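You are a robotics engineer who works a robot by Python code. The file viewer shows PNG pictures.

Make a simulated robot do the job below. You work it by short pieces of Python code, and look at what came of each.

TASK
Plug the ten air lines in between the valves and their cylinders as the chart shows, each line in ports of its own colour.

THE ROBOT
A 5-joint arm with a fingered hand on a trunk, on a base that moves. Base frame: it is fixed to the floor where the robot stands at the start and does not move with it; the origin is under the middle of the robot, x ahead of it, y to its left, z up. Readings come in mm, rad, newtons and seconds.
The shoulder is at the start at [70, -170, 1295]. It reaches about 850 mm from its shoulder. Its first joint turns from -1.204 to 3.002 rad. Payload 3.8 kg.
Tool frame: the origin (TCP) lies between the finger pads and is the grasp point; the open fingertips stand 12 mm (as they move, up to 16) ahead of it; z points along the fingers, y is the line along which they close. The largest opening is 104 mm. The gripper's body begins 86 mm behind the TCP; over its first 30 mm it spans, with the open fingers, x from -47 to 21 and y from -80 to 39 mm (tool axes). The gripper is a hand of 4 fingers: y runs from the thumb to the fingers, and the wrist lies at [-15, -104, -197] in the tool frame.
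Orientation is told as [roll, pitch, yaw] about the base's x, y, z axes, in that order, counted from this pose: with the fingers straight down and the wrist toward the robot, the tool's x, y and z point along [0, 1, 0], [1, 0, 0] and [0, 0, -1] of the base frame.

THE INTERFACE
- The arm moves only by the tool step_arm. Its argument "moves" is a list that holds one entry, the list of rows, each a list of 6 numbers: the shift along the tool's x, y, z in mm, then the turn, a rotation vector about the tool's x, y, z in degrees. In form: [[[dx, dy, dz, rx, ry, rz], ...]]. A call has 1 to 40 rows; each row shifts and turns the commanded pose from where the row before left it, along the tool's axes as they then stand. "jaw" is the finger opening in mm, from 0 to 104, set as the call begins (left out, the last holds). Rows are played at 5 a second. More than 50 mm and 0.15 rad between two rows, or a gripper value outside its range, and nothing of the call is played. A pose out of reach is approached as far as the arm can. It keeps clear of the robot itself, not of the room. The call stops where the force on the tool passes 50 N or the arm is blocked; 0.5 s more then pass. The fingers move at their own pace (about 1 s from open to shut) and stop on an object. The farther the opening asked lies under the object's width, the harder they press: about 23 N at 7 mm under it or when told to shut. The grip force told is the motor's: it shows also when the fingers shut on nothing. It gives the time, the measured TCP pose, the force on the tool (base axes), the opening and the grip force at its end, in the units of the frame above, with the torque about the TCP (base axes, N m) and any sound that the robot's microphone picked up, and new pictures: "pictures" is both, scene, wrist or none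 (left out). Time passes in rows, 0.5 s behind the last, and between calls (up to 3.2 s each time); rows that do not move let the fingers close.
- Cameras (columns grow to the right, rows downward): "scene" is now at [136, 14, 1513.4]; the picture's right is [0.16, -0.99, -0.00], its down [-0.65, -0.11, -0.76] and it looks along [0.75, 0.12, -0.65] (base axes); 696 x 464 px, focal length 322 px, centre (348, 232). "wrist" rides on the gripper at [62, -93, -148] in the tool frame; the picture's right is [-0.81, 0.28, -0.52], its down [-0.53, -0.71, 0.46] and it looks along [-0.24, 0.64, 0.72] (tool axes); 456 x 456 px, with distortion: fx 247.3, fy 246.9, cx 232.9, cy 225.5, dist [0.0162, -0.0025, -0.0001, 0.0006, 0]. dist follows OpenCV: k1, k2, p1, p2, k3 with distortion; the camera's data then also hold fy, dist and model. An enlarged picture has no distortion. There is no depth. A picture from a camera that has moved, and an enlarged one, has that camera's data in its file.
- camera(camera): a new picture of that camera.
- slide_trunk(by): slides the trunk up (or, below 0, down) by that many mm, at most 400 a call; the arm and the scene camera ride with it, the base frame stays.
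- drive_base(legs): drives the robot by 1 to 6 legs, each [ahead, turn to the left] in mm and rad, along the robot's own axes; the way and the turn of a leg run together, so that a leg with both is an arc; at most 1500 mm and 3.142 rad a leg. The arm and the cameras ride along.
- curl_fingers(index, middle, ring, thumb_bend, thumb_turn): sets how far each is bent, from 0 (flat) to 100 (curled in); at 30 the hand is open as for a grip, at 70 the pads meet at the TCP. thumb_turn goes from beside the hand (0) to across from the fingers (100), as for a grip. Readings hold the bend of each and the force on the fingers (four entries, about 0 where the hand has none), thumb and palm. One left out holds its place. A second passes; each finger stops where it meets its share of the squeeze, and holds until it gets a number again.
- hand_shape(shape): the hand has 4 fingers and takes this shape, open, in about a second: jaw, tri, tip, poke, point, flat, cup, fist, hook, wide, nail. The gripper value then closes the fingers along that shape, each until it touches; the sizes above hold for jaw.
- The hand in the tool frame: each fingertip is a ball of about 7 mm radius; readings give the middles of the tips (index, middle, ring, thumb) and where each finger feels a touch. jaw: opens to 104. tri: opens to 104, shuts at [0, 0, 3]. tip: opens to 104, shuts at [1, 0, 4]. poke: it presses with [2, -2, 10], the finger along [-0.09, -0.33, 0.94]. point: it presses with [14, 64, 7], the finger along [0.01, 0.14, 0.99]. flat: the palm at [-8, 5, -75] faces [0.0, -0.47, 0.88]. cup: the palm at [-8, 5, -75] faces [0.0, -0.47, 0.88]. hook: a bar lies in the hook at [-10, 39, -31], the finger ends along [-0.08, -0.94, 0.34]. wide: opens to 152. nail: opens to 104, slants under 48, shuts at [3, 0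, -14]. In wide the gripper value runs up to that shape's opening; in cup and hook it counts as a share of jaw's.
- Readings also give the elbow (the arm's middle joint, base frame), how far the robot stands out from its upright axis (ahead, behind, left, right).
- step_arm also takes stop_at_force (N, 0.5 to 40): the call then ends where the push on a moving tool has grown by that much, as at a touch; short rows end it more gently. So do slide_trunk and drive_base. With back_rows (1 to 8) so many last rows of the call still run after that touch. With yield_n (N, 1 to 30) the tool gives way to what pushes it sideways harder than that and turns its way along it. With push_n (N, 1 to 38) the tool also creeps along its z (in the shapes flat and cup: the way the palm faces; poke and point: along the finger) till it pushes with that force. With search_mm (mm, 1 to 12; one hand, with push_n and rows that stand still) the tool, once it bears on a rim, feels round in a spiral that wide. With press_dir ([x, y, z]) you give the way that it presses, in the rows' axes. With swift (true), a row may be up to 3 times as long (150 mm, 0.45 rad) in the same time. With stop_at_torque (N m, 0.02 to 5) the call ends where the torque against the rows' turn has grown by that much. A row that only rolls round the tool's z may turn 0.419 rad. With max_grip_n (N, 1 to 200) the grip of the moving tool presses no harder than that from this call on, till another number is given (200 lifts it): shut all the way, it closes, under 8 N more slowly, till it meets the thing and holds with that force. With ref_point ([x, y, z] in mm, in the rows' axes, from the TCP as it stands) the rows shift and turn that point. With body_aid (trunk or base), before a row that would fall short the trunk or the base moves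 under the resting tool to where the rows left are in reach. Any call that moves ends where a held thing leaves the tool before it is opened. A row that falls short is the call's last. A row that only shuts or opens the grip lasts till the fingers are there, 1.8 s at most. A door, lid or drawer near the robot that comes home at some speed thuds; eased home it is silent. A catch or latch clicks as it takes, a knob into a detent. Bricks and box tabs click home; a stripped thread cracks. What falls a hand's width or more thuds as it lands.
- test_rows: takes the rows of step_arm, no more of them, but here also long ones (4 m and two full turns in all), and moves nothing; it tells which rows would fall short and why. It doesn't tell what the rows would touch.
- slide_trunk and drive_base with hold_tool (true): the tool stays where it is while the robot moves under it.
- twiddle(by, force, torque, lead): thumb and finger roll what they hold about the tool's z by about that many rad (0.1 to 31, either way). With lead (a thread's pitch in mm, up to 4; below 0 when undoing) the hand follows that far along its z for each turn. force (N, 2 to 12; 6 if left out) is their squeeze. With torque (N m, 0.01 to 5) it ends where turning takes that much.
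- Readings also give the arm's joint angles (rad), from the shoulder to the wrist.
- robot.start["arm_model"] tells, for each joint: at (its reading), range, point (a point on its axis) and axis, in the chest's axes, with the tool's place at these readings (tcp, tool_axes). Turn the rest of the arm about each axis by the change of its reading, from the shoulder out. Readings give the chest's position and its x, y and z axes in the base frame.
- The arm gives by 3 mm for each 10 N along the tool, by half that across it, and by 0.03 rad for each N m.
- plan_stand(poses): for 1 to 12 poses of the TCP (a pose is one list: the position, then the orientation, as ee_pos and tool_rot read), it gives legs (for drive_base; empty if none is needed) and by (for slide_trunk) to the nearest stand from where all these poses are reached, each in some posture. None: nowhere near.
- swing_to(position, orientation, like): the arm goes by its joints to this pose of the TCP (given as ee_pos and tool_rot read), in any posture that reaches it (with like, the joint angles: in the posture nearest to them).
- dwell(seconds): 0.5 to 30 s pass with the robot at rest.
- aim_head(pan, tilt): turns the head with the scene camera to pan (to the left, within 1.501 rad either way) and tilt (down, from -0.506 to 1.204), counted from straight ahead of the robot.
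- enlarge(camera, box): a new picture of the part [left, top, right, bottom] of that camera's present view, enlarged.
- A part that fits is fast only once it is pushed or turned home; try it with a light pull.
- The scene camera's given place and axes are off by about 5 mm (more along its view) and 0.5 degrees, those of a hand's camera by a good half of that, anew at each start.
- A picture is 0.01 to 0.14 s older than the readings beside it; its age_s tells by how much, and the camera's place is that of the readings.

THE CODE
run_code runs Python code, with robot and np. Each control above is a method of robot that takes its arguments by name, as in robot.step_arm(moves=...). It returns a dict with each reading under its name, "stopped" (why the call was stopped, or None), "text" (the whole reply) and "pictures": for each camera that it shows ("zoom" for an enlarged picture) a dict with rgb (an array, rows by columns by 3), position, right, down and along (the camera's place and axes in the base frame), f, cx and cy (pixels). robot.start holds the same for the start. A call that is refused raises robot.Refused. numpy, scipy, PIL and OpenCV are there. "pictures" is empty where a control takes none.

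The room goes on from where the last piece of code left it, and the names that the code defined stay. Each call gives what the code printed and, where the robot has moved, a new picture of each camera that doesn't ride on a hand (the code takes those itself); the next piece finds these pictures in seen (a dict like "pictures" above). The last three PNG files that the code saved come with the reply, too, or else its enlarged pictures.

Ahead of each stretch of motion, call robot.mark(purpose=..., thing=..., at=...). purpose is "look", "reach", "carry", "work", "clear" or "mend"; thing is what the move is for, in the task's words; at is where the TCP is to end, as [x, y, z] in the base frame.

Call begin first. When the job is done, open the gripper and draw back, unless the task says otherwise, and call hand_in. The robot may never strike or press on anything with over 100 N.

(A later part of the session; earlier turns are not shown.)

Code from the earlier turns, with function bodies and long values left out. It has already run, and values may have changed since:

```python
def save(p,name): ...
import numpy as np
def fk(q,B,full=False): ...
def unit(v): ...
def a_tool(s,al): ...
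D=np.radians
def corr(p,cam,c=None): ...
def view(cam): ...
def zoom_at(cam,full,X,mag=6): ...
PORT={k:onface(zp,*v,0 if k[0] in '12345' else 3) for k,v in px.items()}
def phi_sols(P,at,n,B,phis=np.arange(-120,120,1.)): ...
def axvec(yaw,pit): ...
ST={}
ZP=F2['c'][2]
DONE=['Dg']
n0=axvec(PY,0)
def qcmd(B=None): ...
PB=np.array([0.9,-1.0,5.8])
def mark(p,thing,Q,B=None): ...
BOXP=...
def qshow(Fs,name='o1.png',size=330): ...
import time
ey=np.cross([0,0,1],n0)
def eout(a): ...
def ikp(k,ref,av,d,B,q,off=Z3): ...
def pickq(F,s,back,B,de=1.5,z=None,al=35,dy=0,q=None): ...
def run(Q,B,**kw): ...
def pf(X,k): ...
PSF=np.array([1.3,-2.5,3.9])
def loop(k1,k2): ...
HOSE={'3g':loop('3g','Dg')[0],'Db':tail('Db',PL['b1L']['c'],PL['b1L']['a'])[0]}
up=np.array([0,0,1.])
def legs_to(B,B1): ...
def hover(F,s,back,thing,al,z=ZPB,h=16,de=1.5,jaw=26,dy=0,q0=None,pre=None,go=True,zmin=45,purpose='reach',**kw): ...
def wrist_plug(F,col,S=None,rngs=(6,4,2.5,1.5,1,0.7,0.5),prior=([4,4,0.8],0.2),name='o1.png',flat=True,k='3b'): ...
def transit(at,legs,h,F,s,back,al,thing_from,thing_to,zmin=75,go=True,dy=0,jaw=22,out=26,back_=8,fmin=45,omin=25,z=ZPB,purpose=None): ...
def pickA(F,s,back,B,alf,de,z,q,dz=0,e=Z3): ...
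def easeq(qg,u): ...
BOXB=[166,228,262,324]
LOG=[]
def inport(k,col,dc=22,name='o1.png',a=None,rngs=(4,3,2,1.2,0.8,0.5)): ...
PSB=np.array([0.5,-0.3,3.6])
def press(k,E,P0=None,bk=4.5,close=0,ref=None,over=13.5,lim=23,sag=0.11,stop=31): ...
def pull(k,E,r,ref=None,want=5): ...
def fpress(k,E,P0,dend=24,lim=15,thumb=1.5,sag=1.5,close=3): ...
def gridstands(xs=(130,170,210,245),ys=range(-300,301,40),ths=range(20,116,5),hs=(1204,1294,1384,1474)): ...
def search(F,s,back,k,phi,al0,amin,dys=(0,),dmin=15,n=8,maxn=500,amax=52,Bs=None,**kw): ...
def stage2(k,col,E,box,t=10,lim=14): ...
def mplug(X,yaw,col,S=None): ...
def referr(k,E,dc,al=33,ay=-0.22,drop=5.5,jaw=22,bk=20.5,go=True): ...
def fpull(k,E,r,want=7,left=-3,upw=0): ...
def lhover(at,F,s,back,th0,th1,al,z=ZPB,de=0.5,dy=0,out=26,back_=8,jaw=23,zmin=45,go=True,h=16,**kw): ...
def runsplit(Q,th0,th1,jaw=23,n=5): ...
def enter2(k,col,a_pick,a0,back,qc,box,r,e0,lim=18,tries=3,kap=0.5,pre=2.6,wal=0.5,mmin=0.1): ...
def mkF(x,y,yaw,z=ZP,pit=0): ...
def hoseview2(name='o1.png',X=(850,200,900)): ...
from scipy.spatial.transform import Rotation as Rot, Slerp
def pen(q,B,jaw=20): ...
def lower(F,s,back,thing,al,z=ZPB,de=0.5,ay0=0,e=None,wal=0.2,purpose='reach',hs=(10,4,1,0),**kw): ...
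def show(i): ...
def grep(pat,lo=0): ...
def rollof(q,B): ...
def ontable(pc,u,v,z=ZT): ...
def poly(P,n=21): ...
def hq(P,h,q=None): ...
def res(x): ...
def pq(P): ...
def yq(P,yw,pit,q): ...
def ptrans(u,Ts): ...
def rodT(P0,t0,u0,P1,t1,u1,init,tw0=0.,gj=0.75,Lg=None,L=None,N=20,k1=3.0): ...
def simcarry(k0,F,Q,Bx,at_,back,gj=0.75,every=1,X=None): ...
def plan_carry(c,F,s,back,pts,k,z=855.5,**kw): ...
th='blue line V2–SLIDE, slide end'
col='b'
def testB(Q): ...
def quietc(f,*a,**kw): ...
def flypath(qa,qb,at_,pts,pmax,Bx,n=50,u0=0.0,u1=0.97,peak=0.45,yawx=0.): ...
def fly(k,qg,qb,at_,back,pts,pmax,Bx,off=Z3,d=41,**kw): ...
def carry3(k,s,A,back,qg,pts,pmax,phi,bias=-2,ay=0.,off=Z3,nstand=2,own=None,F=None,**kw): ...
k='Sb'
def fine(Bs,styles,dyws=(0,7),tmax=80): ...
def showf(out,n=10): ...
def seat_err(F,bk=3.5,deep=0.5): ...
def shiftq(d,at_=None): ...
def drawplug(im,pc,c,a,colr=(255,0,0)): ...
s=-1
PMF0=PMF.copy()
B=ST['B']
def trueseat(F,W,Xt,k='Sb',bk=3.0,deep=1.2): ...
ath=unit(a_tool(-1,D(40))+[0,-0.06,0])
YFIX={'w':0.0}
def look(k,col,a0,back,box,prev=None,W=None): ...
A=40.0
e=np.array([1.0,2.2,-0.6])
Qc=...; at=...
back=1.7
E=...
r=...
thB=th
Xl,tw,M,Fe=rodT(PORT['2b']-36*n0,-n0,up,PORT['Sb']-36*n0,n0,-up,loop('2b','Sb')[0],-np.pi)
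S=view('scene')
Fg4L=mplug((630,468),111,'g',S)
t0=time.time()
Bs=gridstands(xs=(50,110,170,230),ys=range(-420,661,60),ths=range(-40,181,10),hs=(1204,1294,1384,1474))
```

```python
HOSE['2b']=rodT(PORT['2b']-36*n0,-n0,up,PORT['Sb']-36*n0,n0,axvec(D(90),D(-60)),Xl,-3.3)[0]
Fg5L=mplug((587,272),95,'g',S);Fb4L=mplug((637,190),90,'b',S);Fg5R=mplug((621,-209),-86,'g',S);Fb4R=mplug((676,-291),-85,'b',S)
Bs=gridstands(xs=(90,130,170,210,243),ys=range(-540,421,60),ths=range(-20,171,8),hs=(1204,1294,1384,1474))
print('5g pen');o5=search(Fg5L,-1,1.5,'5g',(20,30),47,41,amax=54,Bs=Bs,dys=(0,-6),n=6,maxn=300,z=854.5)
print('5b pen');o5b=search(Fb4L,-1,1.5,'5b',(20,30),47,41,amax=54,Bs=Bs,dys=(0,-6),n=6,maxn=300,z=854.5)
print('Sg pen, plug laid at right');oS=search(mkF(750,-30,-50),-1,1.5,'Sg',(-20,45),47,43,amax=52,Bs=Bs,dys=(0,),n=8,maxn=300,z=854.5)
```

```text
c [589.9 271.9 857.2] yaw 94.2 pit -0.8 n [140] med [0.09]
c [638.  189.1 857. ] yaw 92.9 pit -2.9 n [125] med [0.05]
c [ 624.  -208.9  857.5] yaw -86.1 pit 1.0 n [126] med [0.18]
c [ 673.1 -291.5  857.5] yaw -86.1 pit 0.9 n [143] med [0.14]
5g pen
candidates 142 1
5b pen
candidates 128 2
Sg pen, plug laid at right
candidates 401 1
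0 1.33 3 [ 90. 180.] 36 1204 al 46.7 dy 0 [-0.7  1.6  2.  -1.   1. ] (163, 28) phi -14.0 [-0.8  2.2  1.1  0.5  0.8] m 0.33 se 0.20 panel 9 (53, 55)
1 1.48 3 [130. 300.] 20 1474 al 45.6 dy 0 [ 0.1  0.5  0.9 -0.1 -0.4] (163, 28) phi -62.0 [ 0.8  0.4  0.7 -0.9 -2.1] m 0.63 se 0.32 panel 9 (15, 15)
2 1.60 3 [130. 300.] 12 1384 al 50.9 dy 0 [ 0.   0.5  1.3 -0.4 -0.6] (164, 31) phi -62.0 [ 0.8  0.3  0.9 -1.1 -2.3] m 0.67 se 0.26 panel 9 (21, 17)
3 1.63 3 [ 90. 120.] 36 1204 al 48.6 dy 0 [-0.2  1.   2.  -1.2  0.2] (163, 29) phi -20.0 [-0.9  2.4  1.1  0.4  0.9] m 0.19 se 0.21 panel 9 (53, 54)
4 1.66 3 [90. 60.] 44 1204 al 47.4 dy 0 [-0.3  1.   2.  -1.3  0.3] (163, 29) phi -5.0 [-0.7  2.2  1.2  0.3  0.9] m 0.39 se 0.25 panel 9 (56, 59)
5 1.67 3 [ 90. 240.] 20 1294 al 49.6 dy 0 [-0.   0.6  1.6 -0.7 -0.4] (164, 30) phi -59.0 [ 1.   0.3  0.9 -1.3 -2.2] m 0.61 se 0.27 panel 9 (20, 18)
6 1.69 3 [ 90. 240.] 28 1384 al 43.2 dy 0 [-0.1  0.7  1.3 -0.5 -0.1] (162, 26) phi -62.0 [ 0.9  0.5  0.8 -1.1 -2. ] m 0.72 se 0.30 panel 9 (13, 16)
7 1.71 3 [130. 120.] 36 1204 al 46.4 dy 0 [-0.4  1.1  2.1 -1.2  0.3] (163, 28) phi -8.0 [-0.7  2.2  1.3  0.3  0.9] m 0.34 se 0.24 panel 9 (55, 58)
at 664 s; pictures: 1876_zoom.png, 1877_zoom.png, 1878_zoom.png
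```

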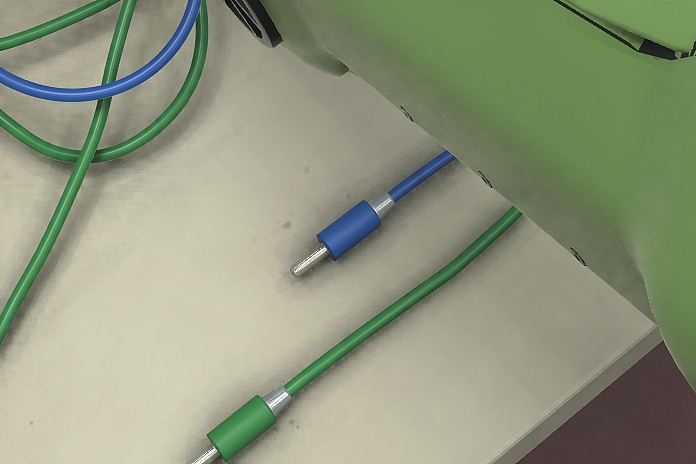

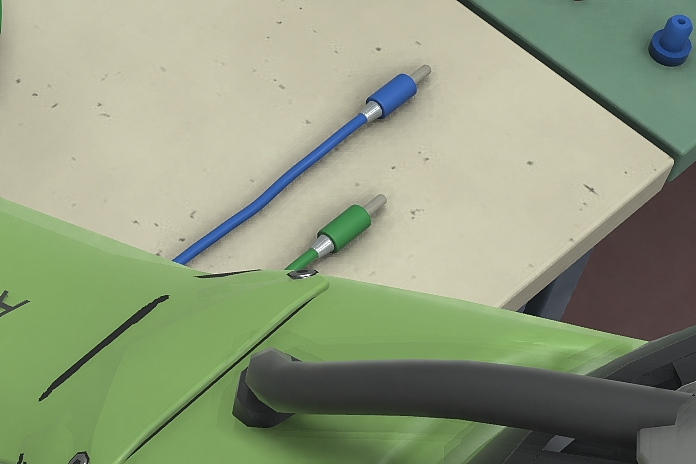

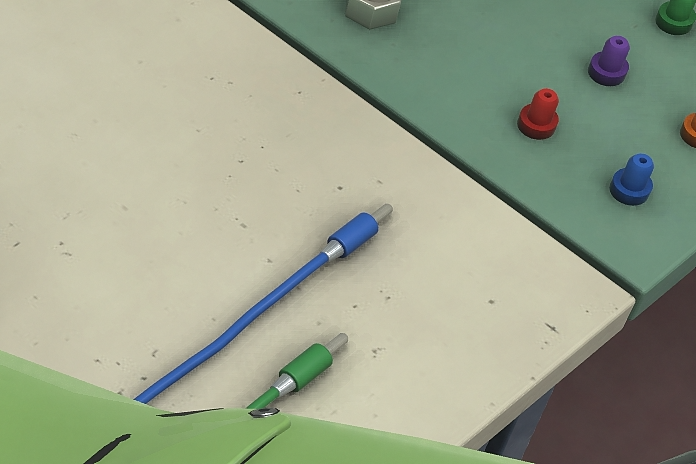

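```python
pc=corr(zoom_at('scene',S,np.array([673,-291,ZP]),6),'scene');print('table right edge',ontable(pc,672,160),ontable(pc,465,5),'blue part',ontable(pc,672,55))
Bs=gridstands(xs=(90,130,170,210,243),ys=range(-780,121,60),ths=range(20,151,8),hs=(1204,1294,1384,1474))
for kk,F_ in (('Cg',mkF(615,-320,-98)),('Cb',mkF(655,-380,-98))):
    print(kk);o_=search(F_,-1,1.5,kk,(25,24),47,42,amax=52,Bs=Bs,dys=(0,),n=5,maxn=300,z=854.5)
Bs=gridstands(xs=(130,150,170,190,210,230),ys=range(-100,161,20),ths=range(25,71,4),hs=(1473,))
print('5g');o5=search(Fg5L,1,2,'5g',(34,12),32,27,amax=37,Bs=Bs,dys=(0,-3),n=8,maxn=500,z=855.5)
print('5b');o5b=search(Fb4L,1,2,'5b',(34,12),32,27,amax=37,Bs=Bs,dys=(0,-3),n=8,maxn=500,z=855.5)
```

```text
table right edge [ 605. -480.  850.] [ 762. -479.  850.] blue part [ 659. -545.  850.]
Cg
candidates 230 1
0 2.36 3 [ 130. -240.] 76 1384 al 47.2 dy 0 [-0.7  0.7  1.8 -1.8  1.4] (285, 206) phi 13.0 [-0.1  1.   0.6  0.4  0.2] m 0.61 se 0.36 panel 9 (36, -4)
Cb
candidates 298 1
0 1.90 3 [ 130. -240.] 68 1384 al 45.8 dy 0 [-0.7  0.8  1.7 -1.7  1.3] (276, 219) phi 28.0 [-0.1  1.   0.8  0.5  0.3] m 0.77 se 0.34 panel 9 (34, 29)
1 2.42 3 [ 130. -360.] 76 1384 al 45.1 dy 0 [-0.5  0.7  1.7 -1.8  1.3] (277, 220) phi 34.0 [0.1 0.9 0.6 0.5 0.3] m 0.57 se 0.38 panel 9 (29, 16)
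2 2.49 2 [ 243. -540.] 100 1474 al 44.0 dy 0 [-0.3  0.5  1.3 -1.8  1.5] (278, 221) phi 4.0 [-0.   0.9  0.6  0.   0.2] m 0.61 se 0.29 panel 9 (45, 43)
5g
candidates 198 1
0 1.71 3 [190. 100.] 37 1473 al 32.0 dy 0 [-0.3 -0.1  1.5 -0.4  0.7] (272, 90) phi 25.0 [ 0.4  0.5  0.7 -0.9  2.3] m 0.64 se 0.27 panel 9 (15, 19)
1 1.71 3 [190. 100.] 41 1473 al 34.3 dy 0 [-0.3  0.   1.5 -0.4  0.9] (272, 90) phi 25.0 [ 0.3  0.5  0.8 -0.9  2.4] m 0.52 se 0.24 panel 9 (14, 16)
2 1.73 3 [190.  80.] 41 1473 al 35.8 dy 0 [-0.3 -0.   1.5 -0.4  0.8] (272, 90) phi 28.0 [ 0.3  0.5  0.8 -0.9  2.4] m 0.49 se 0.24 panel 9 (16, 18)
3 1.73 3 [170. 100.] 41 1473 al 33.0 dy 0 [-0.3  0.   1.5 -0.4  0.9] (272, 90) phi 25.0 [ 0.5  0.5  0.6 -0.8  2.3] m 0.56 se 0.32 panel 9 (14, 17)
4 1.75 3 [170.  80.] 41 1473 al 34.5 dy 0 [-0.2  0.   1.5 -0.4  0.9] (272, 90) phi 28.0 [ 0.5  0.5  0.6 -0.8  2.4] m 0.56 se 0.31 panel 9 (16, 19)
5 1.75 3 [190. 120.] 37 1473 al 30.5 dy 0 [-0.3 -0.   1.6 -0.5  0.7] (272, 90) phi 25.0 [ 0.4  0.5  0.7 -0.9  2.3] m 0.67 se 0.27 panel 9 (13, 18)
6 1.75 3 [210. 120.] 37 1473 al 31.5 dy 0 [-0.3 -0.   1.6 -0.4  0.7] (272, 90) phi 25.0 [ 0.3  0.5  0.9 -1.   2.3] m 0.62 se 0.22 panel 9 (13, 17)
7 1.77 3 [170.  60.] 41 1473 al 36.1 dy 0 [-0.2 -0.   1.4 -0.4  0.8] (272, 90) phi 31.0 [ 0.5  0.5  0.6 -0.8  2.4] m 0.52 se 0.31 panel 9 (18, 20)
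5b
candidates 459 0
0 1.63 3 [170.  20.] 41 1473 al 32.7 dy 0 [-0.1  0.1  1.4 -0.5  0.9] (229, 61) phi 28.0 [ 0.5  0.5  0.9 -1.1  2.4] m 0.58 se 0.24 panel 9 (19, 39)
1 1.64 3 [170.  40.] 45 1473 al 33.4 dy 0 [-0.2  0.2  1.5 -0.5  1. ] (229, 61) phi 25.0 [ 0.4  0.6  0.9 -1.1  2.4] m 0.52 se 0.22 panel 9 (18, 37)
2 1.64 3 [150.  20.] 45 1473 al 32.6 dy 0 [-0.1  0.2  1.4 -0.5  1. ] (229, 61) phi 25.0 [ 0.5  0.5  0.7 -1.   2.4] m 0.57 se 0.28 panel 9 (19, 39)
3 1.64 3 [150.  20.] 49 1473 al 35.6 dy 0 [-0.2  0.2  1.4 -0.4  1.2] (230, 61) phi 25.0 [ 0.4  0.6  0.8 -1.   2.5] m 0.45 se 0.25 panel 9 (18, 37)
4 1.66 3 [170.   0.] 37 1473 al 33.0 dy 0 [-0.1  0.   1.4 -0.5  0.8] (229, 61) phi 34.0 [ 0.6  0.4  0.8 -1.   2.3] m 0.62 se 0.27 panel 9 (20, 41)
5 1.66 3 [170.  40.] 41 1473 al 31.0 dy 0 [-0.2  0.1  1.5 -0.5  0.9] (229, 61) phi 25.0 [ 0.5  0.5  0.8 -1.1  2.3] m 0.62 se 0.24 panel 9 (19, 39)
6 1.66 3 [170.  20.] 37 1473 al 31.3 dy 0 [-0.1  0.   1.4 -0.5  0.8] (229, 61) phi 31.0 [ 0.6  0.4  0.8 -1.1  2.3] m 0.66 se 0.27 panel 9 (19, 41)
7 1.67 3 [170.   0.] 41 1473 al 34.4 dy 0 [-0.1  0.1  1.4 -0.5  0.9] (229, 61) phi 31.0 [ 0.5  0.5  0.9 -1.1  2.4] m 0.54 se 0.24 panel 9 (19, 40)
at 664 s; pictures: 1879_zoom.png
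```

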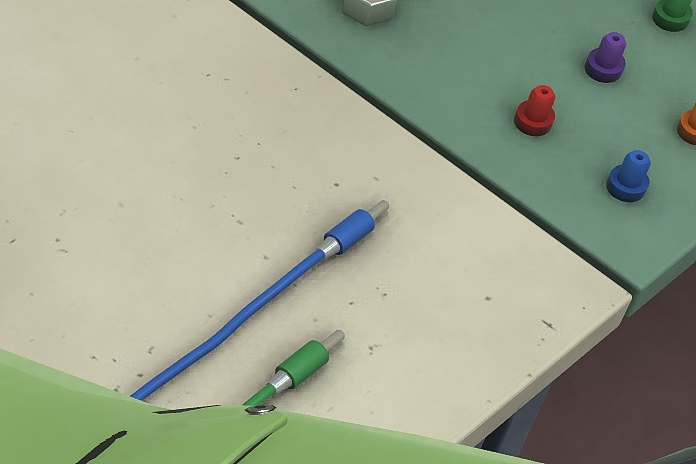

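```python
B=ST['B'];B1=np.array([172,48,D(41),B[3]]);legs,c_=legs_to(B,B1);print(legs,c_)
th='green line V5–C, valve end'
for F_,kk in ((Fg5L,'5g'),(Fb4L,'5b')): print([(dy,[x[0] for x in pickq(F_,1,2,B1,0.5,855.5,33,dy)]) for dy in (-2,0,2)],[(al,[x[0] for x in phi_sols(PORT[kk]-35*n0,a_tool(1,D(al)),n0,B1)]) for al in (28,33)])
transit(E['av'],legs,B[3],Fg5L,1,2,34,thB,th,jaw=22,z=855.5,go=False,zmin=130,omin=40,fmin=70,out=28,back_=14)
```

```text
[[0.0, 1.412432995210935], [-296.57796614044, 0.0], [0.0, -0.8781415464855615]] 1332.8077828190385
[(-2, [np.float64(40.1)]), (0, [np.float64(37.1)]), (2, [np.float64(34.5)])] [(28, [np.float64(25.0)]), (33, [np.float64(28.0)])]
[(-2, [np.float64(33.5)]), (0, [np.float64(30.5)]), (2, [np.float64(27.8)])] [(28, [np.float64(22.0)]), (33, [np.float64(25.0)])]
waypoint [ 0.24  0.02  1.52 -0.97 -0.61] [[783.0, 262.0, 994.0], [348.0, 746.0, 994.0], [745.0, 292.0, 994.0]] min table/face/hose 130 124 40
rows 16 
 table [174, 176, 181, 194, 195, 187, 180, 174, 168, 161, 155, 149, 144, 138, 133, 130] 
 face [8, 9, 13, 23, 35, 41, 48, 57, 66, 75, 84, 93, 103, 114, 121, 125] 
 plugs [0, 0, 2, 17, 23, 19, 19, 20, 21, 20, 20, 22, 27, 31, 36, 40] 
 elbow 301.0 every row is in reach
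at 664 s; pictures: scene
```

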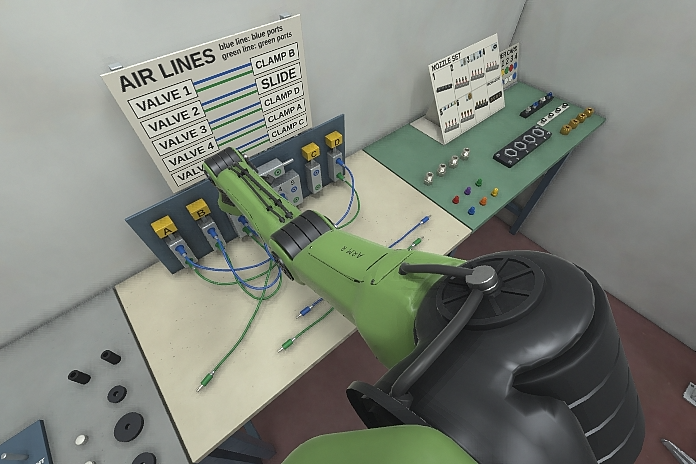

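```python
r=transit(E['av'],legs,B[3],Fg5L,1,2,34,thB,th,jaw=22,z=855.5,go=True,zmin=130,omin=40,fmin=70,out=28,back_=14)
B=ST['B'];k='5g';col='g';s=1;back=2;S=view('scene');hoseview2(X=(800,120,930),name='o2.png')
for F_,kk in ((Fg5L,'5g'),(Fb4L,'5b')): print([(dy,[x[0] for x in pickq(F_,1,2,B,0.5,855.5,33,dy)]) for dy in (-2,0,2,4)],[(al,[x[0] for x in phi_sols(PORT[kk]-35*n0,a_tool(1,D(al)),n0,B)]) for al in (28,33)])
```

```text
waypoint [ 0.24  0.02  1.52 -0.97 -0.61] [[783.0, 262.0, 994.0], [348.0, 746.0, 994.0], [745.0, 292.0, 994.0]] min table/face/hose 130 124 40
rows 16 
 table [174, 176, 181, 194, 195, 187, 180, 174, 168, 161, 155, 149, 144, 138, 133, 130] 
 face [8, 9, 13, 23, 35, 41, 48, 57, 66, 75, 84, 93, 103, 114, 121, 125] 
 plugs [0, 0, 2, 17, 23, 19, 19, 20, 21, 20, 20, 22, 27, 31, 36, 40] 
 elbow 301.0 every row is in reach
  t 668.3 F [ 0.1 -0.3  0.3] w 24.7 g 0.1 stop None heard None
[0.0, 0.0, 0.1, 0.0, 0.0, 0.0]
  t 676.1 F [ 0.6 -0.8 -0.4] w 24.7 g 0.0 stop None heard None
   sync: meas-cmd [-0.5  0.5 -0. ] [ 0.  1. -1.]
[174.4  47.6] 42.1 1472.3
[(-2, [np.float64(41.0)]), (0, [np.float64(38.0)]), (2, [np.float64(35.2)]), (4, [np.float64(32.6)])] [(28, [np.float64(24.0)]), (33, [np.float64(27.0)])]
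[(-2, [np.float64(34.5)]), (0, [np.float64(31.3)]), (2, [np.float64(28.5)]), (4, [np.float64(26.0)])] [(28, [np.float64(21.0)]), (33, [np.float64(24.0)])]
at 676 s; pictures: scene, o2.png
```

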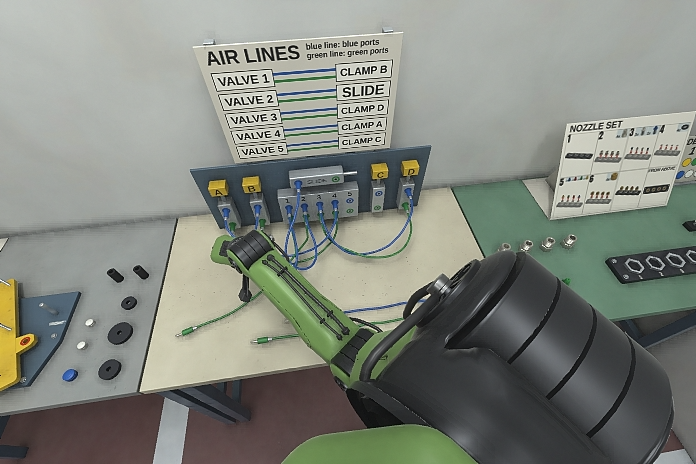

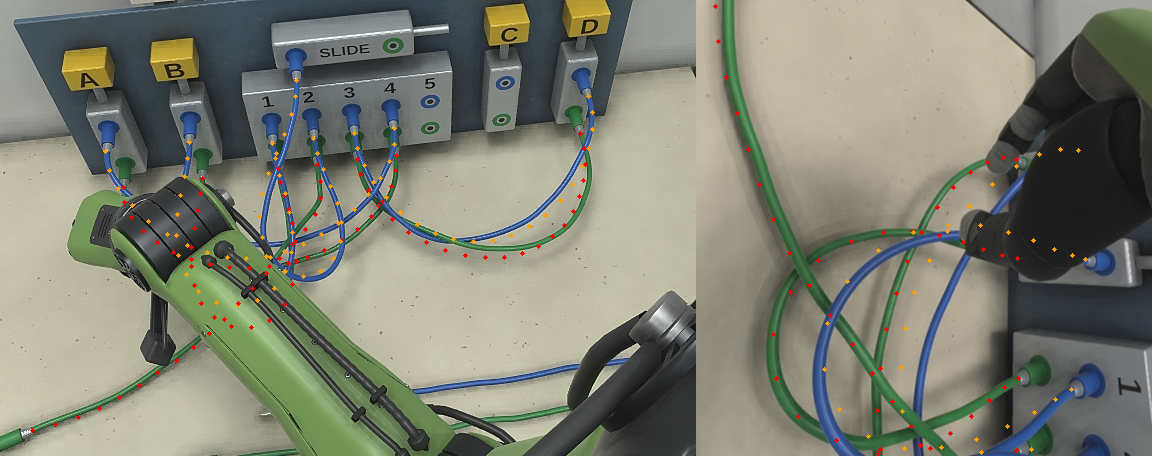

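```python
YFIX['w']=0
Q=hover(Fg5L,s,back,th,35,z=855.5,de=0.5,jaw=23,zmin=45,dy=2)
F=wrist_plug(Fg5L,'g',k='5g');e=F['e']
B=ST['B'];print([(alf,)+tuple(np.round(pickA(F,1,2,B,alf,0.5,855.5,qcmd(),e=e)[1:3],1).tolist()) for alf in (28,31,34,37)])
```

```text
alpha 35.2 q [-0.17 -0.03  1.42 -0.4   0.82] at grasp (271, 90) face [303.]
rows 13 
 table [126, 118, 106, 95, 84, 74, 64, 54, 44, 35, 27, 21, 13] 
 face [175, 181, 190, 200, 211, 223, 235, 249, 263, 278, 292, 300, 303] 
 plugs [59, 59, 58, 60, 62, 67, 71, 75, 79, 85, 93, 95, 94] 
 elbow 281.0 every row is in reach
  t 679.2 F [0.3 0.3 0.1] w 24.7 g 0.0 stop None heard None
   portfix [0. 0. 0.] []
c [588.8 274.7 857.4] yaw 94.8 pit 0.1 n [91] med [0.05] moved [-1.1  2.8  0.2] e [0.1 3.7 0.6]
[(28, 27.9, 6.8), (31, 30.9, 4.1), (34, 33.9, 1.7), (37, 36.9, -0.5)]
at 679 s; pictures: scene, w.png, o1.png
```

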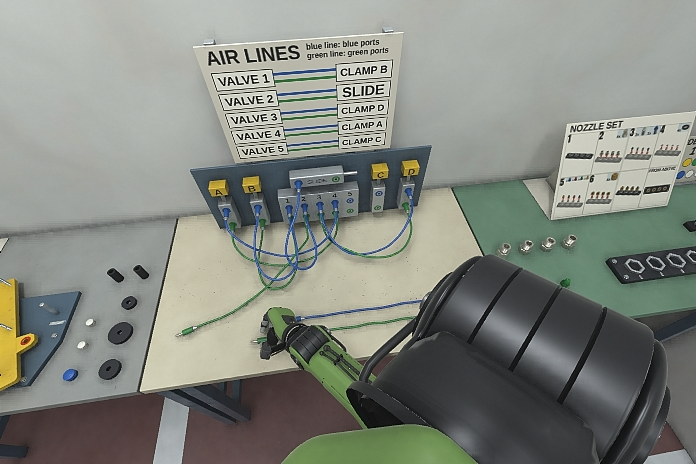

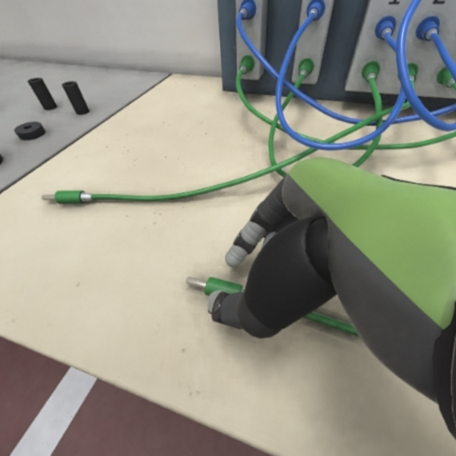

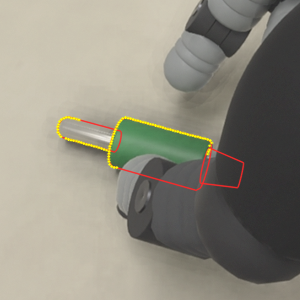

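```python
qg,A=lower(F,s,back,th,35,z=854.9,e=e*[1,0.75,0.5],de=0.5,ay0=0,wal=1,jaw=19)
F2=wrist_plug(F,'g',k='5g',rngs=(3,2,1.5,1,0.7,0.5));sd=np.cross([0,0,1],F2['a']);print(((ST['p']+ST['R']@PB-F2['c'])@np.c_[F2['a'],sd,up]).round(1))
e=np.array([0.2,2.3,0.0])
Qc,at=carry3(k,s,A,back,qg,[(635,222,900),(722,115,945),(812,42,955),(872,19,935)],15,27,bias=-2,ay=-0.07,off=-e,u1=0.95,peak=0.4)
print([pen(q,B,12) for q in Qc[2:]])
```

```text
t 680.5 F [-0.6  0.1  7.5] w 19.6 g 0.1 stop None heard None
tip centres above table [8.  9.2] F [-0.6  0.1  7.5] [3.2, 0.0, 0.1, 0.0, 3.3, 0.0]
alpha 35.4 flat 36 ay 0.6 tips (along, side) [(-3.0, -18.3), (-3.7, 14.8)] touch [[-4.4, 17.9, 10.9], None, None, [-5.2, -18.1, 10.5]] [0.5, 16.1, 4.2] [0.9, -17.0, 3.1]
   portfix [0. 0. 0.] []
c [589.3 272.7 857.4] yaw 95.1 pit 0.1 n [113] med [0.05] moved [ 0.5 -1.9 -0. ] e [1.3 2.9 2.6]
[ 0.  -0.9 -0.2]
phi 27.0 rows 16 
 table [5, 21, 33, 41, 51, 62, 73, 83, 90, 93, 90, 82, 69, 56, 47, 43] 
 panel [305, 299, 280, 262, 245, 229, 214, 196, 177, 156, 129, 101, 75, 53, 40, 34] 
 hand [94, 95, 82, 62, 43, 42, 36, 44, 52, 35, 30, 31, 29, 25, 22, 21] 
 plug [126, 120, 103, 88, 73, 47, 21, 30, 41, 36, 29, 29, 37, 38, 36, 35] 
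 max dq [0.14 0.08 0.2  0.11 0.2 ] margin 0.37 every row is in reach
(0,0) m 0.53/0.53 miss 0.0 panel 6 ob (14, 22) | (10,0) m 0.31/0.37 miss 0.0 panel 6 ob (19, 22) | (-10,0) m 0.61/0.01 miss 0.0 panel 7 ob (15, 26) | (0,6) m 0.58/0.61 miss 0.0 panel 7 ob (16, 22) | (0,-6) m 0.48/0.39 miss 0.0 panel 4 ob (13, 24)
[{}, {}, {}, {}, {}, {}, {}, {}, {}, {}, {}, {}, {}, {}, {}, {}]
at 680 s; pictures: scene, w.png, o1.png
```

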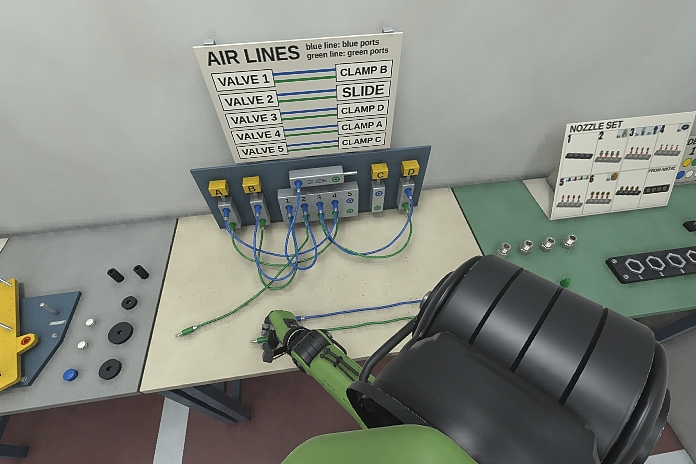

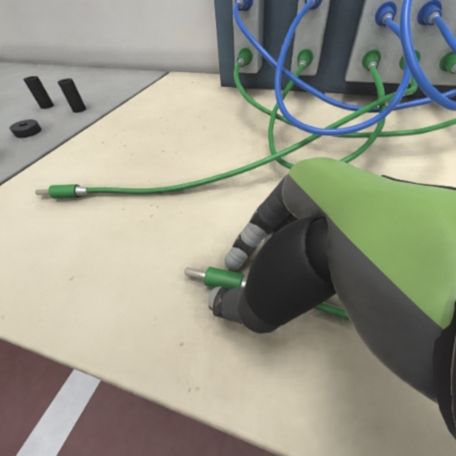

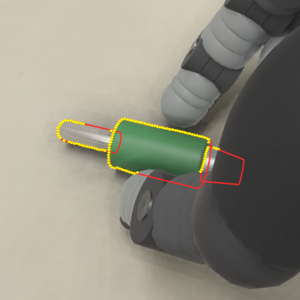

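```python
back=0.3
Qc,at=carry3(k,s,A,back,qg,[(640,205,900),(728,102,935),(818,38,945),(875,19,928)],8,27,bias=-2,ay=-0.07,off=-e,u1=1.0,peak=0.4)
print([round(float(np.linalg.norm(fk(a_,B)[0]-fk(b_,B)[0]))) for a_,b_ in zip(Qc[1:],Qc[2:])],[round(float(Rot.from_matrix(fk(a_,B)[1]@fk(b_,B)[1].T).magnitude()),2) for a_,b_ in zip(Qc[1:],Qc[2:])])
```

```text
phi 27.0 rows 15 
 table [7, 22, 33, 39, 47, 57, 67, 76, 82, 83, 76, 64, 53, 46, 43] 
 panel [304, 297, 278, 259, 242, 224, 205, 185, 162, 135, 103, 74, 51, 38, 32] 
 hand [93, 93, 77, 58, 44, 46, 42, 47, 33, 22, 24, 29, 25, 21, 21] 
 plug [126, 120, 103, 89, 71, 38, 20, 28, 38, 20, 27, 38, 35, 35, 35] 
 max dq [0.13 0.08 0.2  0.09 0.2 ] margin 0.37 every row is in reach
(0,0) m 0.53/0.53 miss 0.0 panel 6 ob (14, 22) | (10,0) m 0.31/0.37 miss 0.0 panel 6 ob (19, 22) | (-10,0) m 0.59/0.16 miss 0.0 panel 6 ob (14, 26) | (0,6) m 0.58/0.61 miss 0.0 panel 7 ob (16, 22) | (0,-6) m 0.48/0.39 miss 0.0 panel 4 ob (13, 24)
[10, 20, 36, 37, 38, 40, 40, 40, 39, 39, 39, 34, 26, 14, 6] [0.05, 0.1, 0.14, 0.14, 0.14, 0.15, 0.15, 0.15, 0.15, 0.15, 0.15, 0.13, 0.1, 0.06, 0.03]
at 680 s; pictures: scene
```

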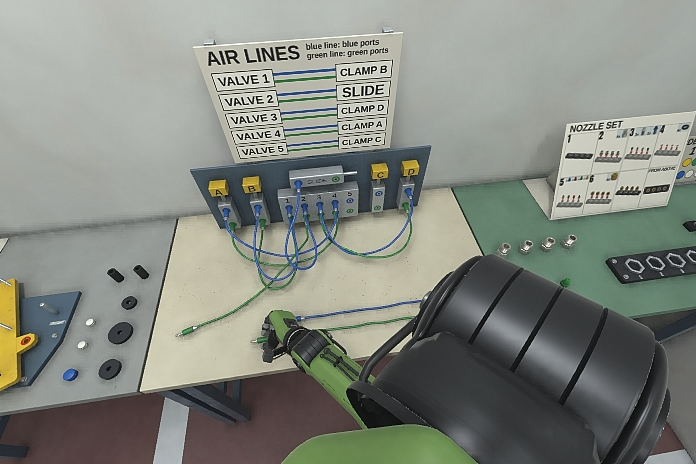

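```python
def fetch3(k,col,Qc,a_pick,at,back,box,e0,thing,qclose,close=12,hold=7.5,lim2=10,t2=10,**kw):
    B=ST['B'];mark('carry',thing,Qc);LOG.clear();r=run(np.array([qclose]),B,jaw=0,max_grip_n=close);print('   ',r['finger forces'],r['fingertips'][0],r['fingertips'][3])
    if r['stopped'] or r['gripper_width']<6: return None
    r=run(Qc,B,max_grip_n=hold,pictures='wrist');E=None;print('   ',r['finger forces'],r['fingertips'][0],r['fingertips'][3])
    if not r['stopped']:
        robot.mark(purpose='work',thing='feed the plug into port '+k,at=(PORT[k]-(25+back)*n0).round().tolist());E=enter2(k,col,a_pick,at,back,Qc[-1],box,r,e0,lim=hold,**kw)
        if E and E['inside']: r=stage2(k,col,E,box,t2,lim2)
    if LOG: qshow(LOG[-4:],'o1.png')
    return E
E=fetch3(k,col,Qc[2:],a_tool(s,D(A)),at,back,BOXB,e,th,easeq(qg,-0.3),kap=0.3)
save(view('wrist'),'w.png')
```

```text
t 681.2 F [-0.7 -2.7  6.7] w 3.5 g 9.7 stop None heard None
    [4.6, 0.0, 0.0, 0.0, 6.5, 0.0] [0.9, 12.6, 4.8] [2.0, -12.8, 4.2]
at 681 s; pictures: scene, w.png
```

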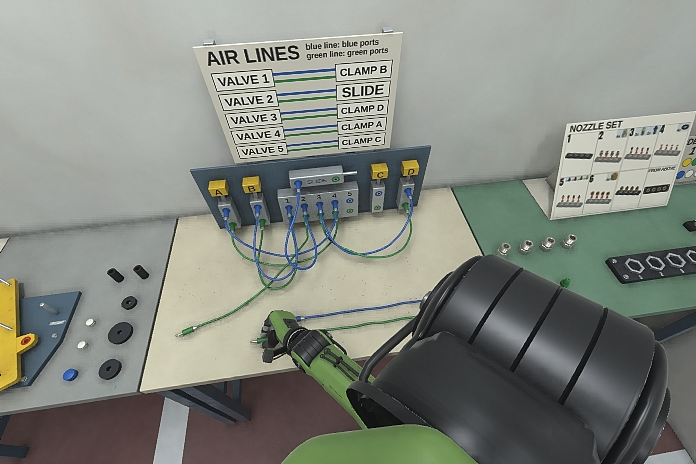

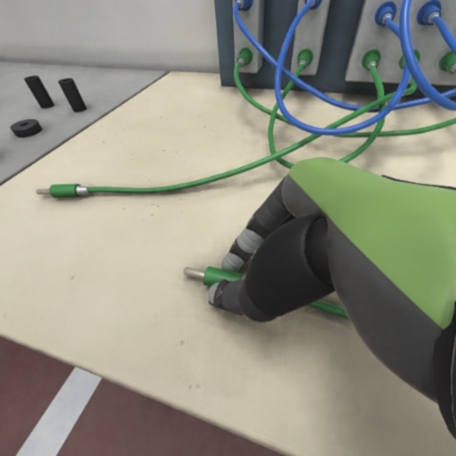

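```python
def fetch3(k,col,Qc,a_pick,at,back,box,e0,thing,qclose,close=12,hold=7.5,lim2=10,t2=10,**kw):
    B=ST['B'];mark('carry',thing,Qc);LOG.clear()
    if qclose is not None:
        r=run(np.array([qclose]),B,jaw=0,max_grip_n=close);print('   ',r['finger forces'],r['fingertips'][0],r['fingertips'][3])
        if r['stopped'] or r['fingertips'][0][1]-r['fingertips'][3][1]<18: return None
    r=run(Qc,B,max_grip_n=hold,pictures='wrist');E=None;print('   ',r['finger forces'],r['fingertips'][0],r['fingertips'][3])
    if not r['stopped']:
        robot.mark(purpose='work',thing='feed the plug into port '+k,at=(PORT[k]-(25+back)*n0).round().tolist());E=enter2(k,col,a_pick,at,back,Qc[-1],box,r,e0,lim=hold,**kw)
        if E and E['inside']: r=stage2(k,col,E,box,t2,lim2)
    if LOG: qshow(LOG[-4:],'o1.png')
    return E
F2=wrist_plug(F2,'g',k='5g',rngs=(2,1.5,1,0.7,0.5),name='o2.png');ft=np.array(ST['r']['fingertips']);mid=ST['p']+ST['R']@((ft[0]+ft[3])/2);print(((mid-F2['c'])@np.c_[F2['a'],sd,up]).round(1))
E=fetch3(k,col,Qc[2:],a_tool(s,D(A)),at,back,BOXB,e,th,None,kap=0.3)
save(view('wrist'),'w.png')
```

```text
portfix [0. 0. 0.] []
c [588.7 272.2 857.2] yaw 95.2 pit 0.0 n [101] med [0.04] moved [-0.6 -0.6 -0.2] e [1.6 1.4 2.9]
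[-1.2 -1.3  1.8]
  t 684.8 F [-0.1 -0.1  0. ] w 7.1 g 3.6 stop None heard None
    [3.2, 0.1, 0.0, 0.1, 3.0, 0.0] [0.9, 12.6, 4.8] [0.9, -12.1, 3.1]
  look n 67/74 ports 2 sh 0.0 tip depth -10.3 off [ 0.  -3.9] dir -1.3 -2.0 | alpha 34.5 out 1.1 along 0.2 y -0.6 ay -2
   e [-0.9  1.8 -2.2] drift 0.9 turn 0.9 tilt 1.5 tip now [13.3  0.  -3.7] rows 4
  t 686.1 F [-2.9 -1.2 -0.5] w 8.0 g 5.9 stop None heard None
  look n 62/66 ports 2 sh 0.0 tip depth 5.0 off [0.  2.2] dir 0.1 1.8 | alpha 31.9 out 1.1 along -0.8 y -0.7 ay -4
   along the view: depth 5.8 lat 0.0 shift 2.3
  t 687.3 F [-2.4  0.1  1.5] w 9.4 g 10.4 stop None heard None
  look n 54/58 ports 2 sh 0.0 tip depth 9.4 off [-0.2  1.4] dir 0.1 0.8 | alpha 32.8 out 1.0 along -1.2 y -0.6 ay -4
   pinch [21.7 -1.8  3.2] [8.9, 0.0, 0.1, 0.1, 9.0, 0.0] axial 2.4 side(left,up) 0.2 1.5 | moment at hole (left,up) 34 -17 | as side force on the tool 0.6 1.2
at 687 s; pictures: scene, o2.png, o1.png, w.png
```

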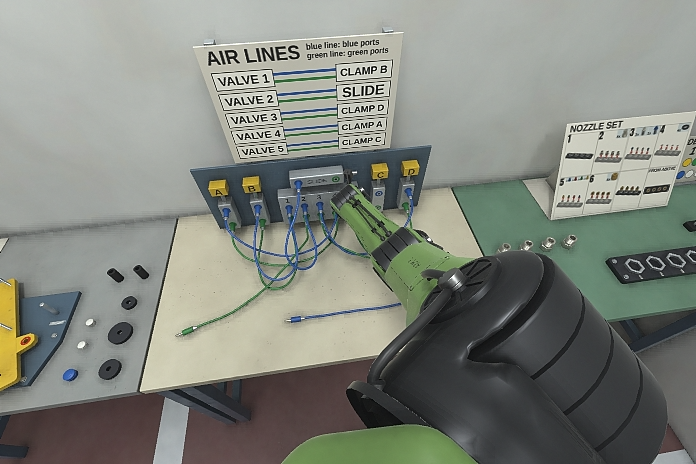

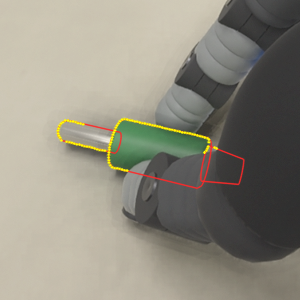

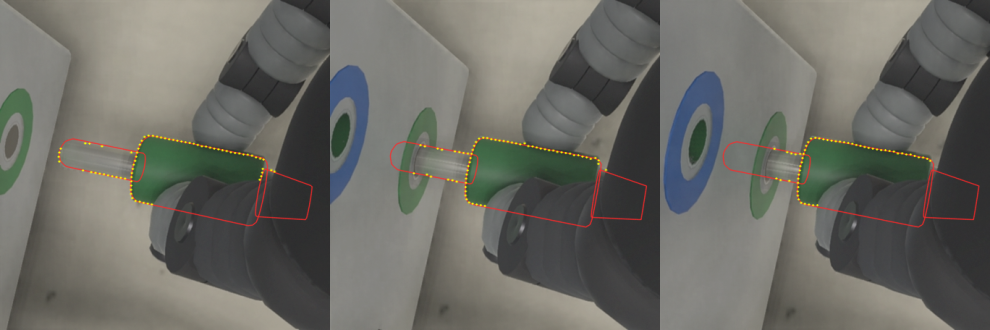

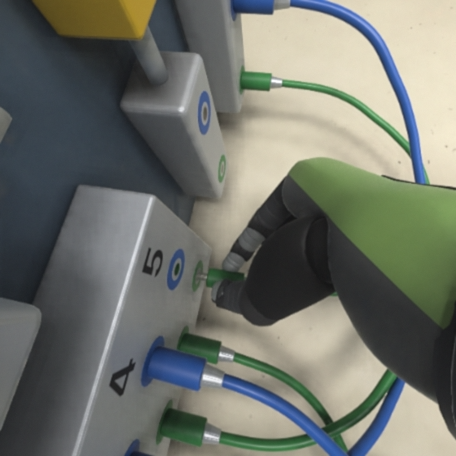

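```python
dc=21.8
for al,ay in ((33,-0.22),(33,-0.12)):
    referr(k,E,dc,al=al,ay=ay,drop=4,go=False);a_=unit(a_tool(1,D(al))+[0,ay,0]);q1=ikp(k,PSF,a_,dc+20.5,B,E['q'],E['o']-4*up);print(rollof(q1,B),pen(q1,B,22),pen(ikp(k,PSF,a_,30,B,q1,E['o']),B,10))
print(E['o']);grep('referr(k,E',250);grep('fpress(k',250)
```

```text
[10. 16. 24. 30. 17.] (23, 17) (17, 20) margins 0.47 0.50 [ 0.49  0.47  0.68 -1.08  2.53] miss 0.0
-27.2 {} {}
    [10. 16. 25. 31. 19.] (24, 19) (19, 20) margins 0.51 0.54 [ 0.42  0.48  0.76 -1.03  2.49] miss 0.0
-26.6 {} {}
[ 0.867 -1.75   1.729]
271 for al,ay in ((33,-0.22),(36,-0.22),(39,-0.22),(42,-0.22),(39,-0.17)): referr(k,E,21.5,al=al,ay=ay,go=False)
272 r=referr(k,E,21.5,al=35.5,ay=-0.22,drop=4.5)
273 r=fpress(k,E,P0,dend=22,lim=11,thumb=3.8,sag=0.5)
at 687 s; pictures: none, as the robot has not moved
```

```python
r=referr(k,E,dc,al=33,ay=-0.22,drop=3.8)
H=inport(k,col,dc,a=unit(n0+0.06*up))
```

```text
[10. 16. 24. 30. 17.] (23, 17) (17, 20) margins 0.47 0.50 [ 0.49  0.47  0.68 -1.08  2.53] miss 0.0
  t 689.3 F [-0.4  0.   0.1] w 21.5 g 0.1 stop None heard None
n [122] centre [20.7 -0.6 -1.6] tip [-10.2   0.4   0.8] dir 2.0 4.4 last shift 0.0 pinch [41.4 -1.5 -3. ] e [ 0.9  1.4 -0.4]
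at 689 s; pictures: scene, o1.png
```

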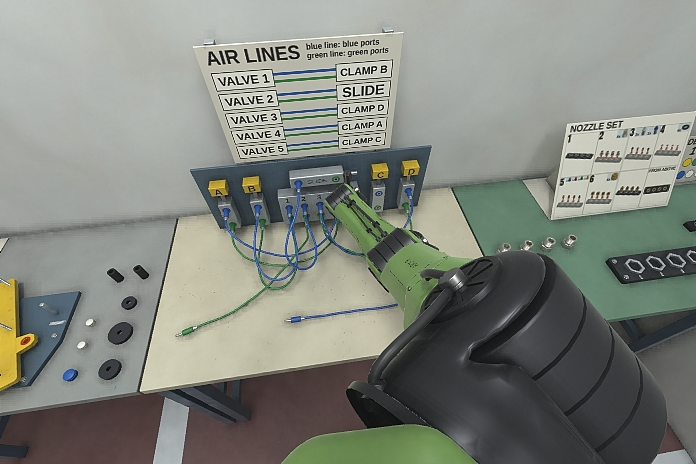

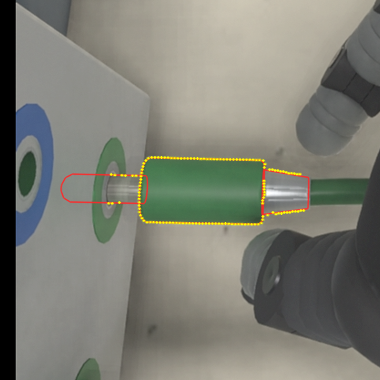

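```python
E['o']=-H['e']+(H['e']@n0)*n0*0.4;P0=pf(H['c']-20.8*H['a'],k);print(P0)
r=fpress(k,E,P0,dend=22,lim=11,thumb=3.8,sag=0.5)
if r.get('heard')=='snap': r=fpull(k,E,r,left=-3.3,upw=-1.5)
save(view('wrist'),'w.png')
```

```text
[41.404 -1.361 -3.165]
  t 692.9 F [-11.2  -1.3  -2. ] w 1.3 g 10.9 stop None heard snap
   pinch [27.6  2.1 -0.7] [13.3, 0.1, 0.0, 0.0, 8.6, 0.0] [1.1, 7.7, 4.1] [-4.0, -8.2, 1.7] margin 0.45 axial 11.3 side(left,up) -0.6 -2.0 | moment at hole (left,up) 7 -25 | as side force on the tool 0.7 0.2
  t 694.0 F [ 6.2  1.7 -1.4] w 1.1 g 10.7 stop None heard None
   pinch [32.  -0.2 -0.7] [9.8, 0.0, 0.1, 0.0, 9.6, 0.0] axial -6.3 side(left,up) 1.3 -1.4 | moment at hole (left,up) -30 -11 | as side force on the tool 0.3 -0.8
['Dg', '3g', 'Db', 'Ag', '4g', '3b', '4b', 'Bg', 'Ab', '1g', '1b', 'Bb', '2g', '2b', 'Sb', '5g']
at 694 s; pictures: scene, w.png
```

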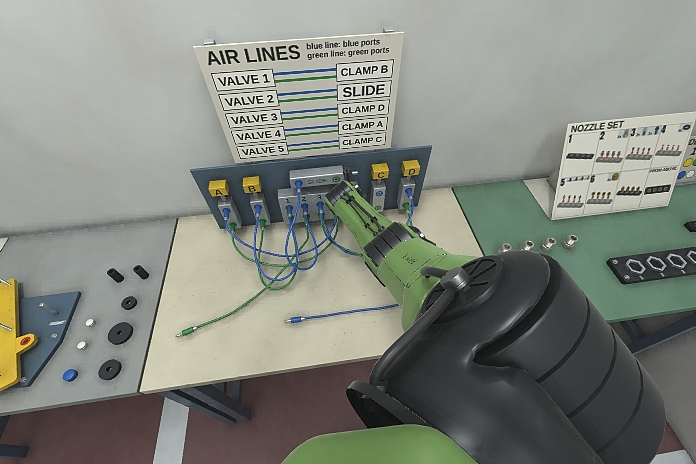

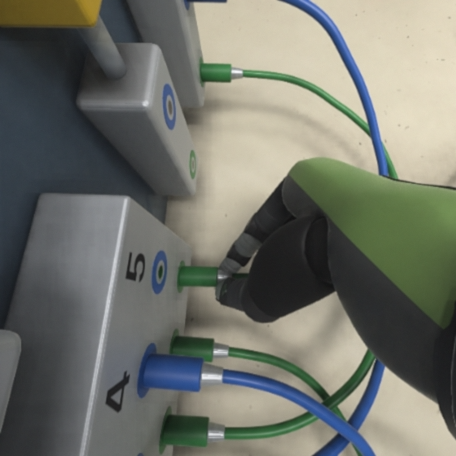

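```python
S=view('scene');Fb4L=mplug((638,189),93,'b',S);th0=th;th='blue line V5–C, valve end'
HOSE['5g']=poly([(922,16,907),(870,8,905),(810,-15,905),(750,-65,885),(690,-150,858),(640,-240,854),(615,-300,857)])
Q=lhover(E['av'],Fb4L,1,2,th0,th,33,z=855.5,go=False,zmin=45,out=34,back_=10,dy=-1)
print([pen(q,B,22) for q in Q])
```

```text
c [637.2 189.8 857. ] yaw 95.8 pit 3.6 n [148] med [0.05]
alpha 22.4 [-0.22  0.15  1.57 -0.59  0.9 ]
rows 19 
 table [42, 45, 51, 66, 80, 78, 76, 75, 77, 80, 78, 71, 63, 57, 53, 48, 38, 24, 13] 
 face [24, 25, 27, 32, 41, 52, 62, 73, 88, 107, 123, 136, 150, 168, 189, 213, 239, 256, 261] 
 plugs [-2, -1, 3, 17, 32, 27, 22, 18, 23, 14, 13, 22, 27, 24, 24, 25, 37, 54, 60] 
 elbow 290.0 every row is in reach
[{'5g': 2, 'pl': 1}, {'5g': 2, 'pl': 1}, {'5g': 5, 'pl': 4}, {}, {}, {}, {}, {}, {}, {}, {'3b': 9}, {}, {}, {}, {}, {}, {}, {}, {}]
at 694 s; pictures: scene, 1933_zoom.png
```

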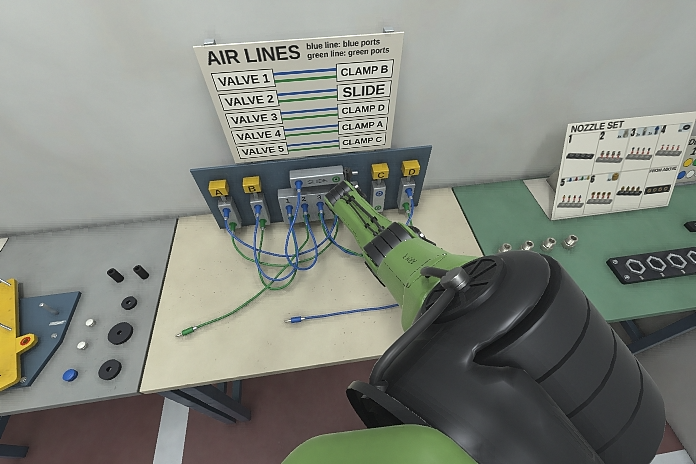

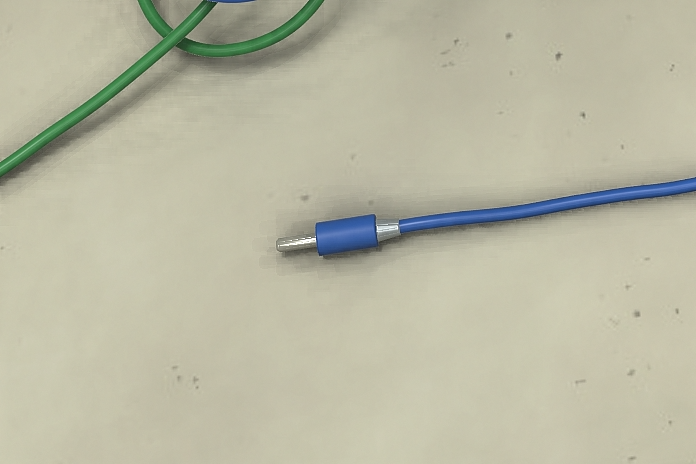

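```python
Fb4L=mkF(637.4,189.5,94.5)
Q=lhover(E['av'],Fb4L,1,2,th0,th,33,z=855.5,go=False,zmin=45,out=34,back_=10,dy=-2.5)
r=runsplit(Q,th0,th,jaw=22);k='5b';col='b';s=1;back=2
F=wrist_plug(Fb4L,'b',k='5b');e=F['e']
B=ST['B'];print([(alf,)+tuple(np.round(pickA(F,1,2,B,alf,0.5,855.5,qcmd(),e=e)[1:3],1).tolist()) for alf in (28,31,34,37)])
```

```text
alpha 30.1 [-0.24  0.16  1.55 -0.52  0.98]
rows 19 
 table [42, 45, 51, 66, 82, 80, 78, 79, 79, 76, 72, 66, 61, 57, 52, 45, 34, 23, 13] 
 face [24, 25, 27, 32, 45, 64, 83, 102, 120, 134, 147, 159, 173, 188, 207, 227, 246, 257, 262] 
 plugs [-2, -1, 3, 17, 33, 26, 22, 18, 16, 15, 29, 28, 29, 28, 29, 33, 44, 56, 61] 
 elbow 291.0 every row is in reach
  t 697.1 F [ 0.5 -0.5 -0.1] w 24.3 g 0.0 stop None heard None
  t 700.3 F [ 0.8 -0.8 -0.1] w 24.3 g 0.1 stop None heard None
   portfix [0. 0. 0.] []
c [637.  189.5 857.3] yaw 94.5 pit 0.1 n [99] med [0.04] moved [-0.4  0.   0. ] e [1.1 0.5 1.4]
[(28, 27.9, -1.3), (31, 31.0, -3.3), (34, 34.0, -5.0), (37, 37.0, -6.5)]
at 700 s; pictures: scene, w.png, o1.png
```

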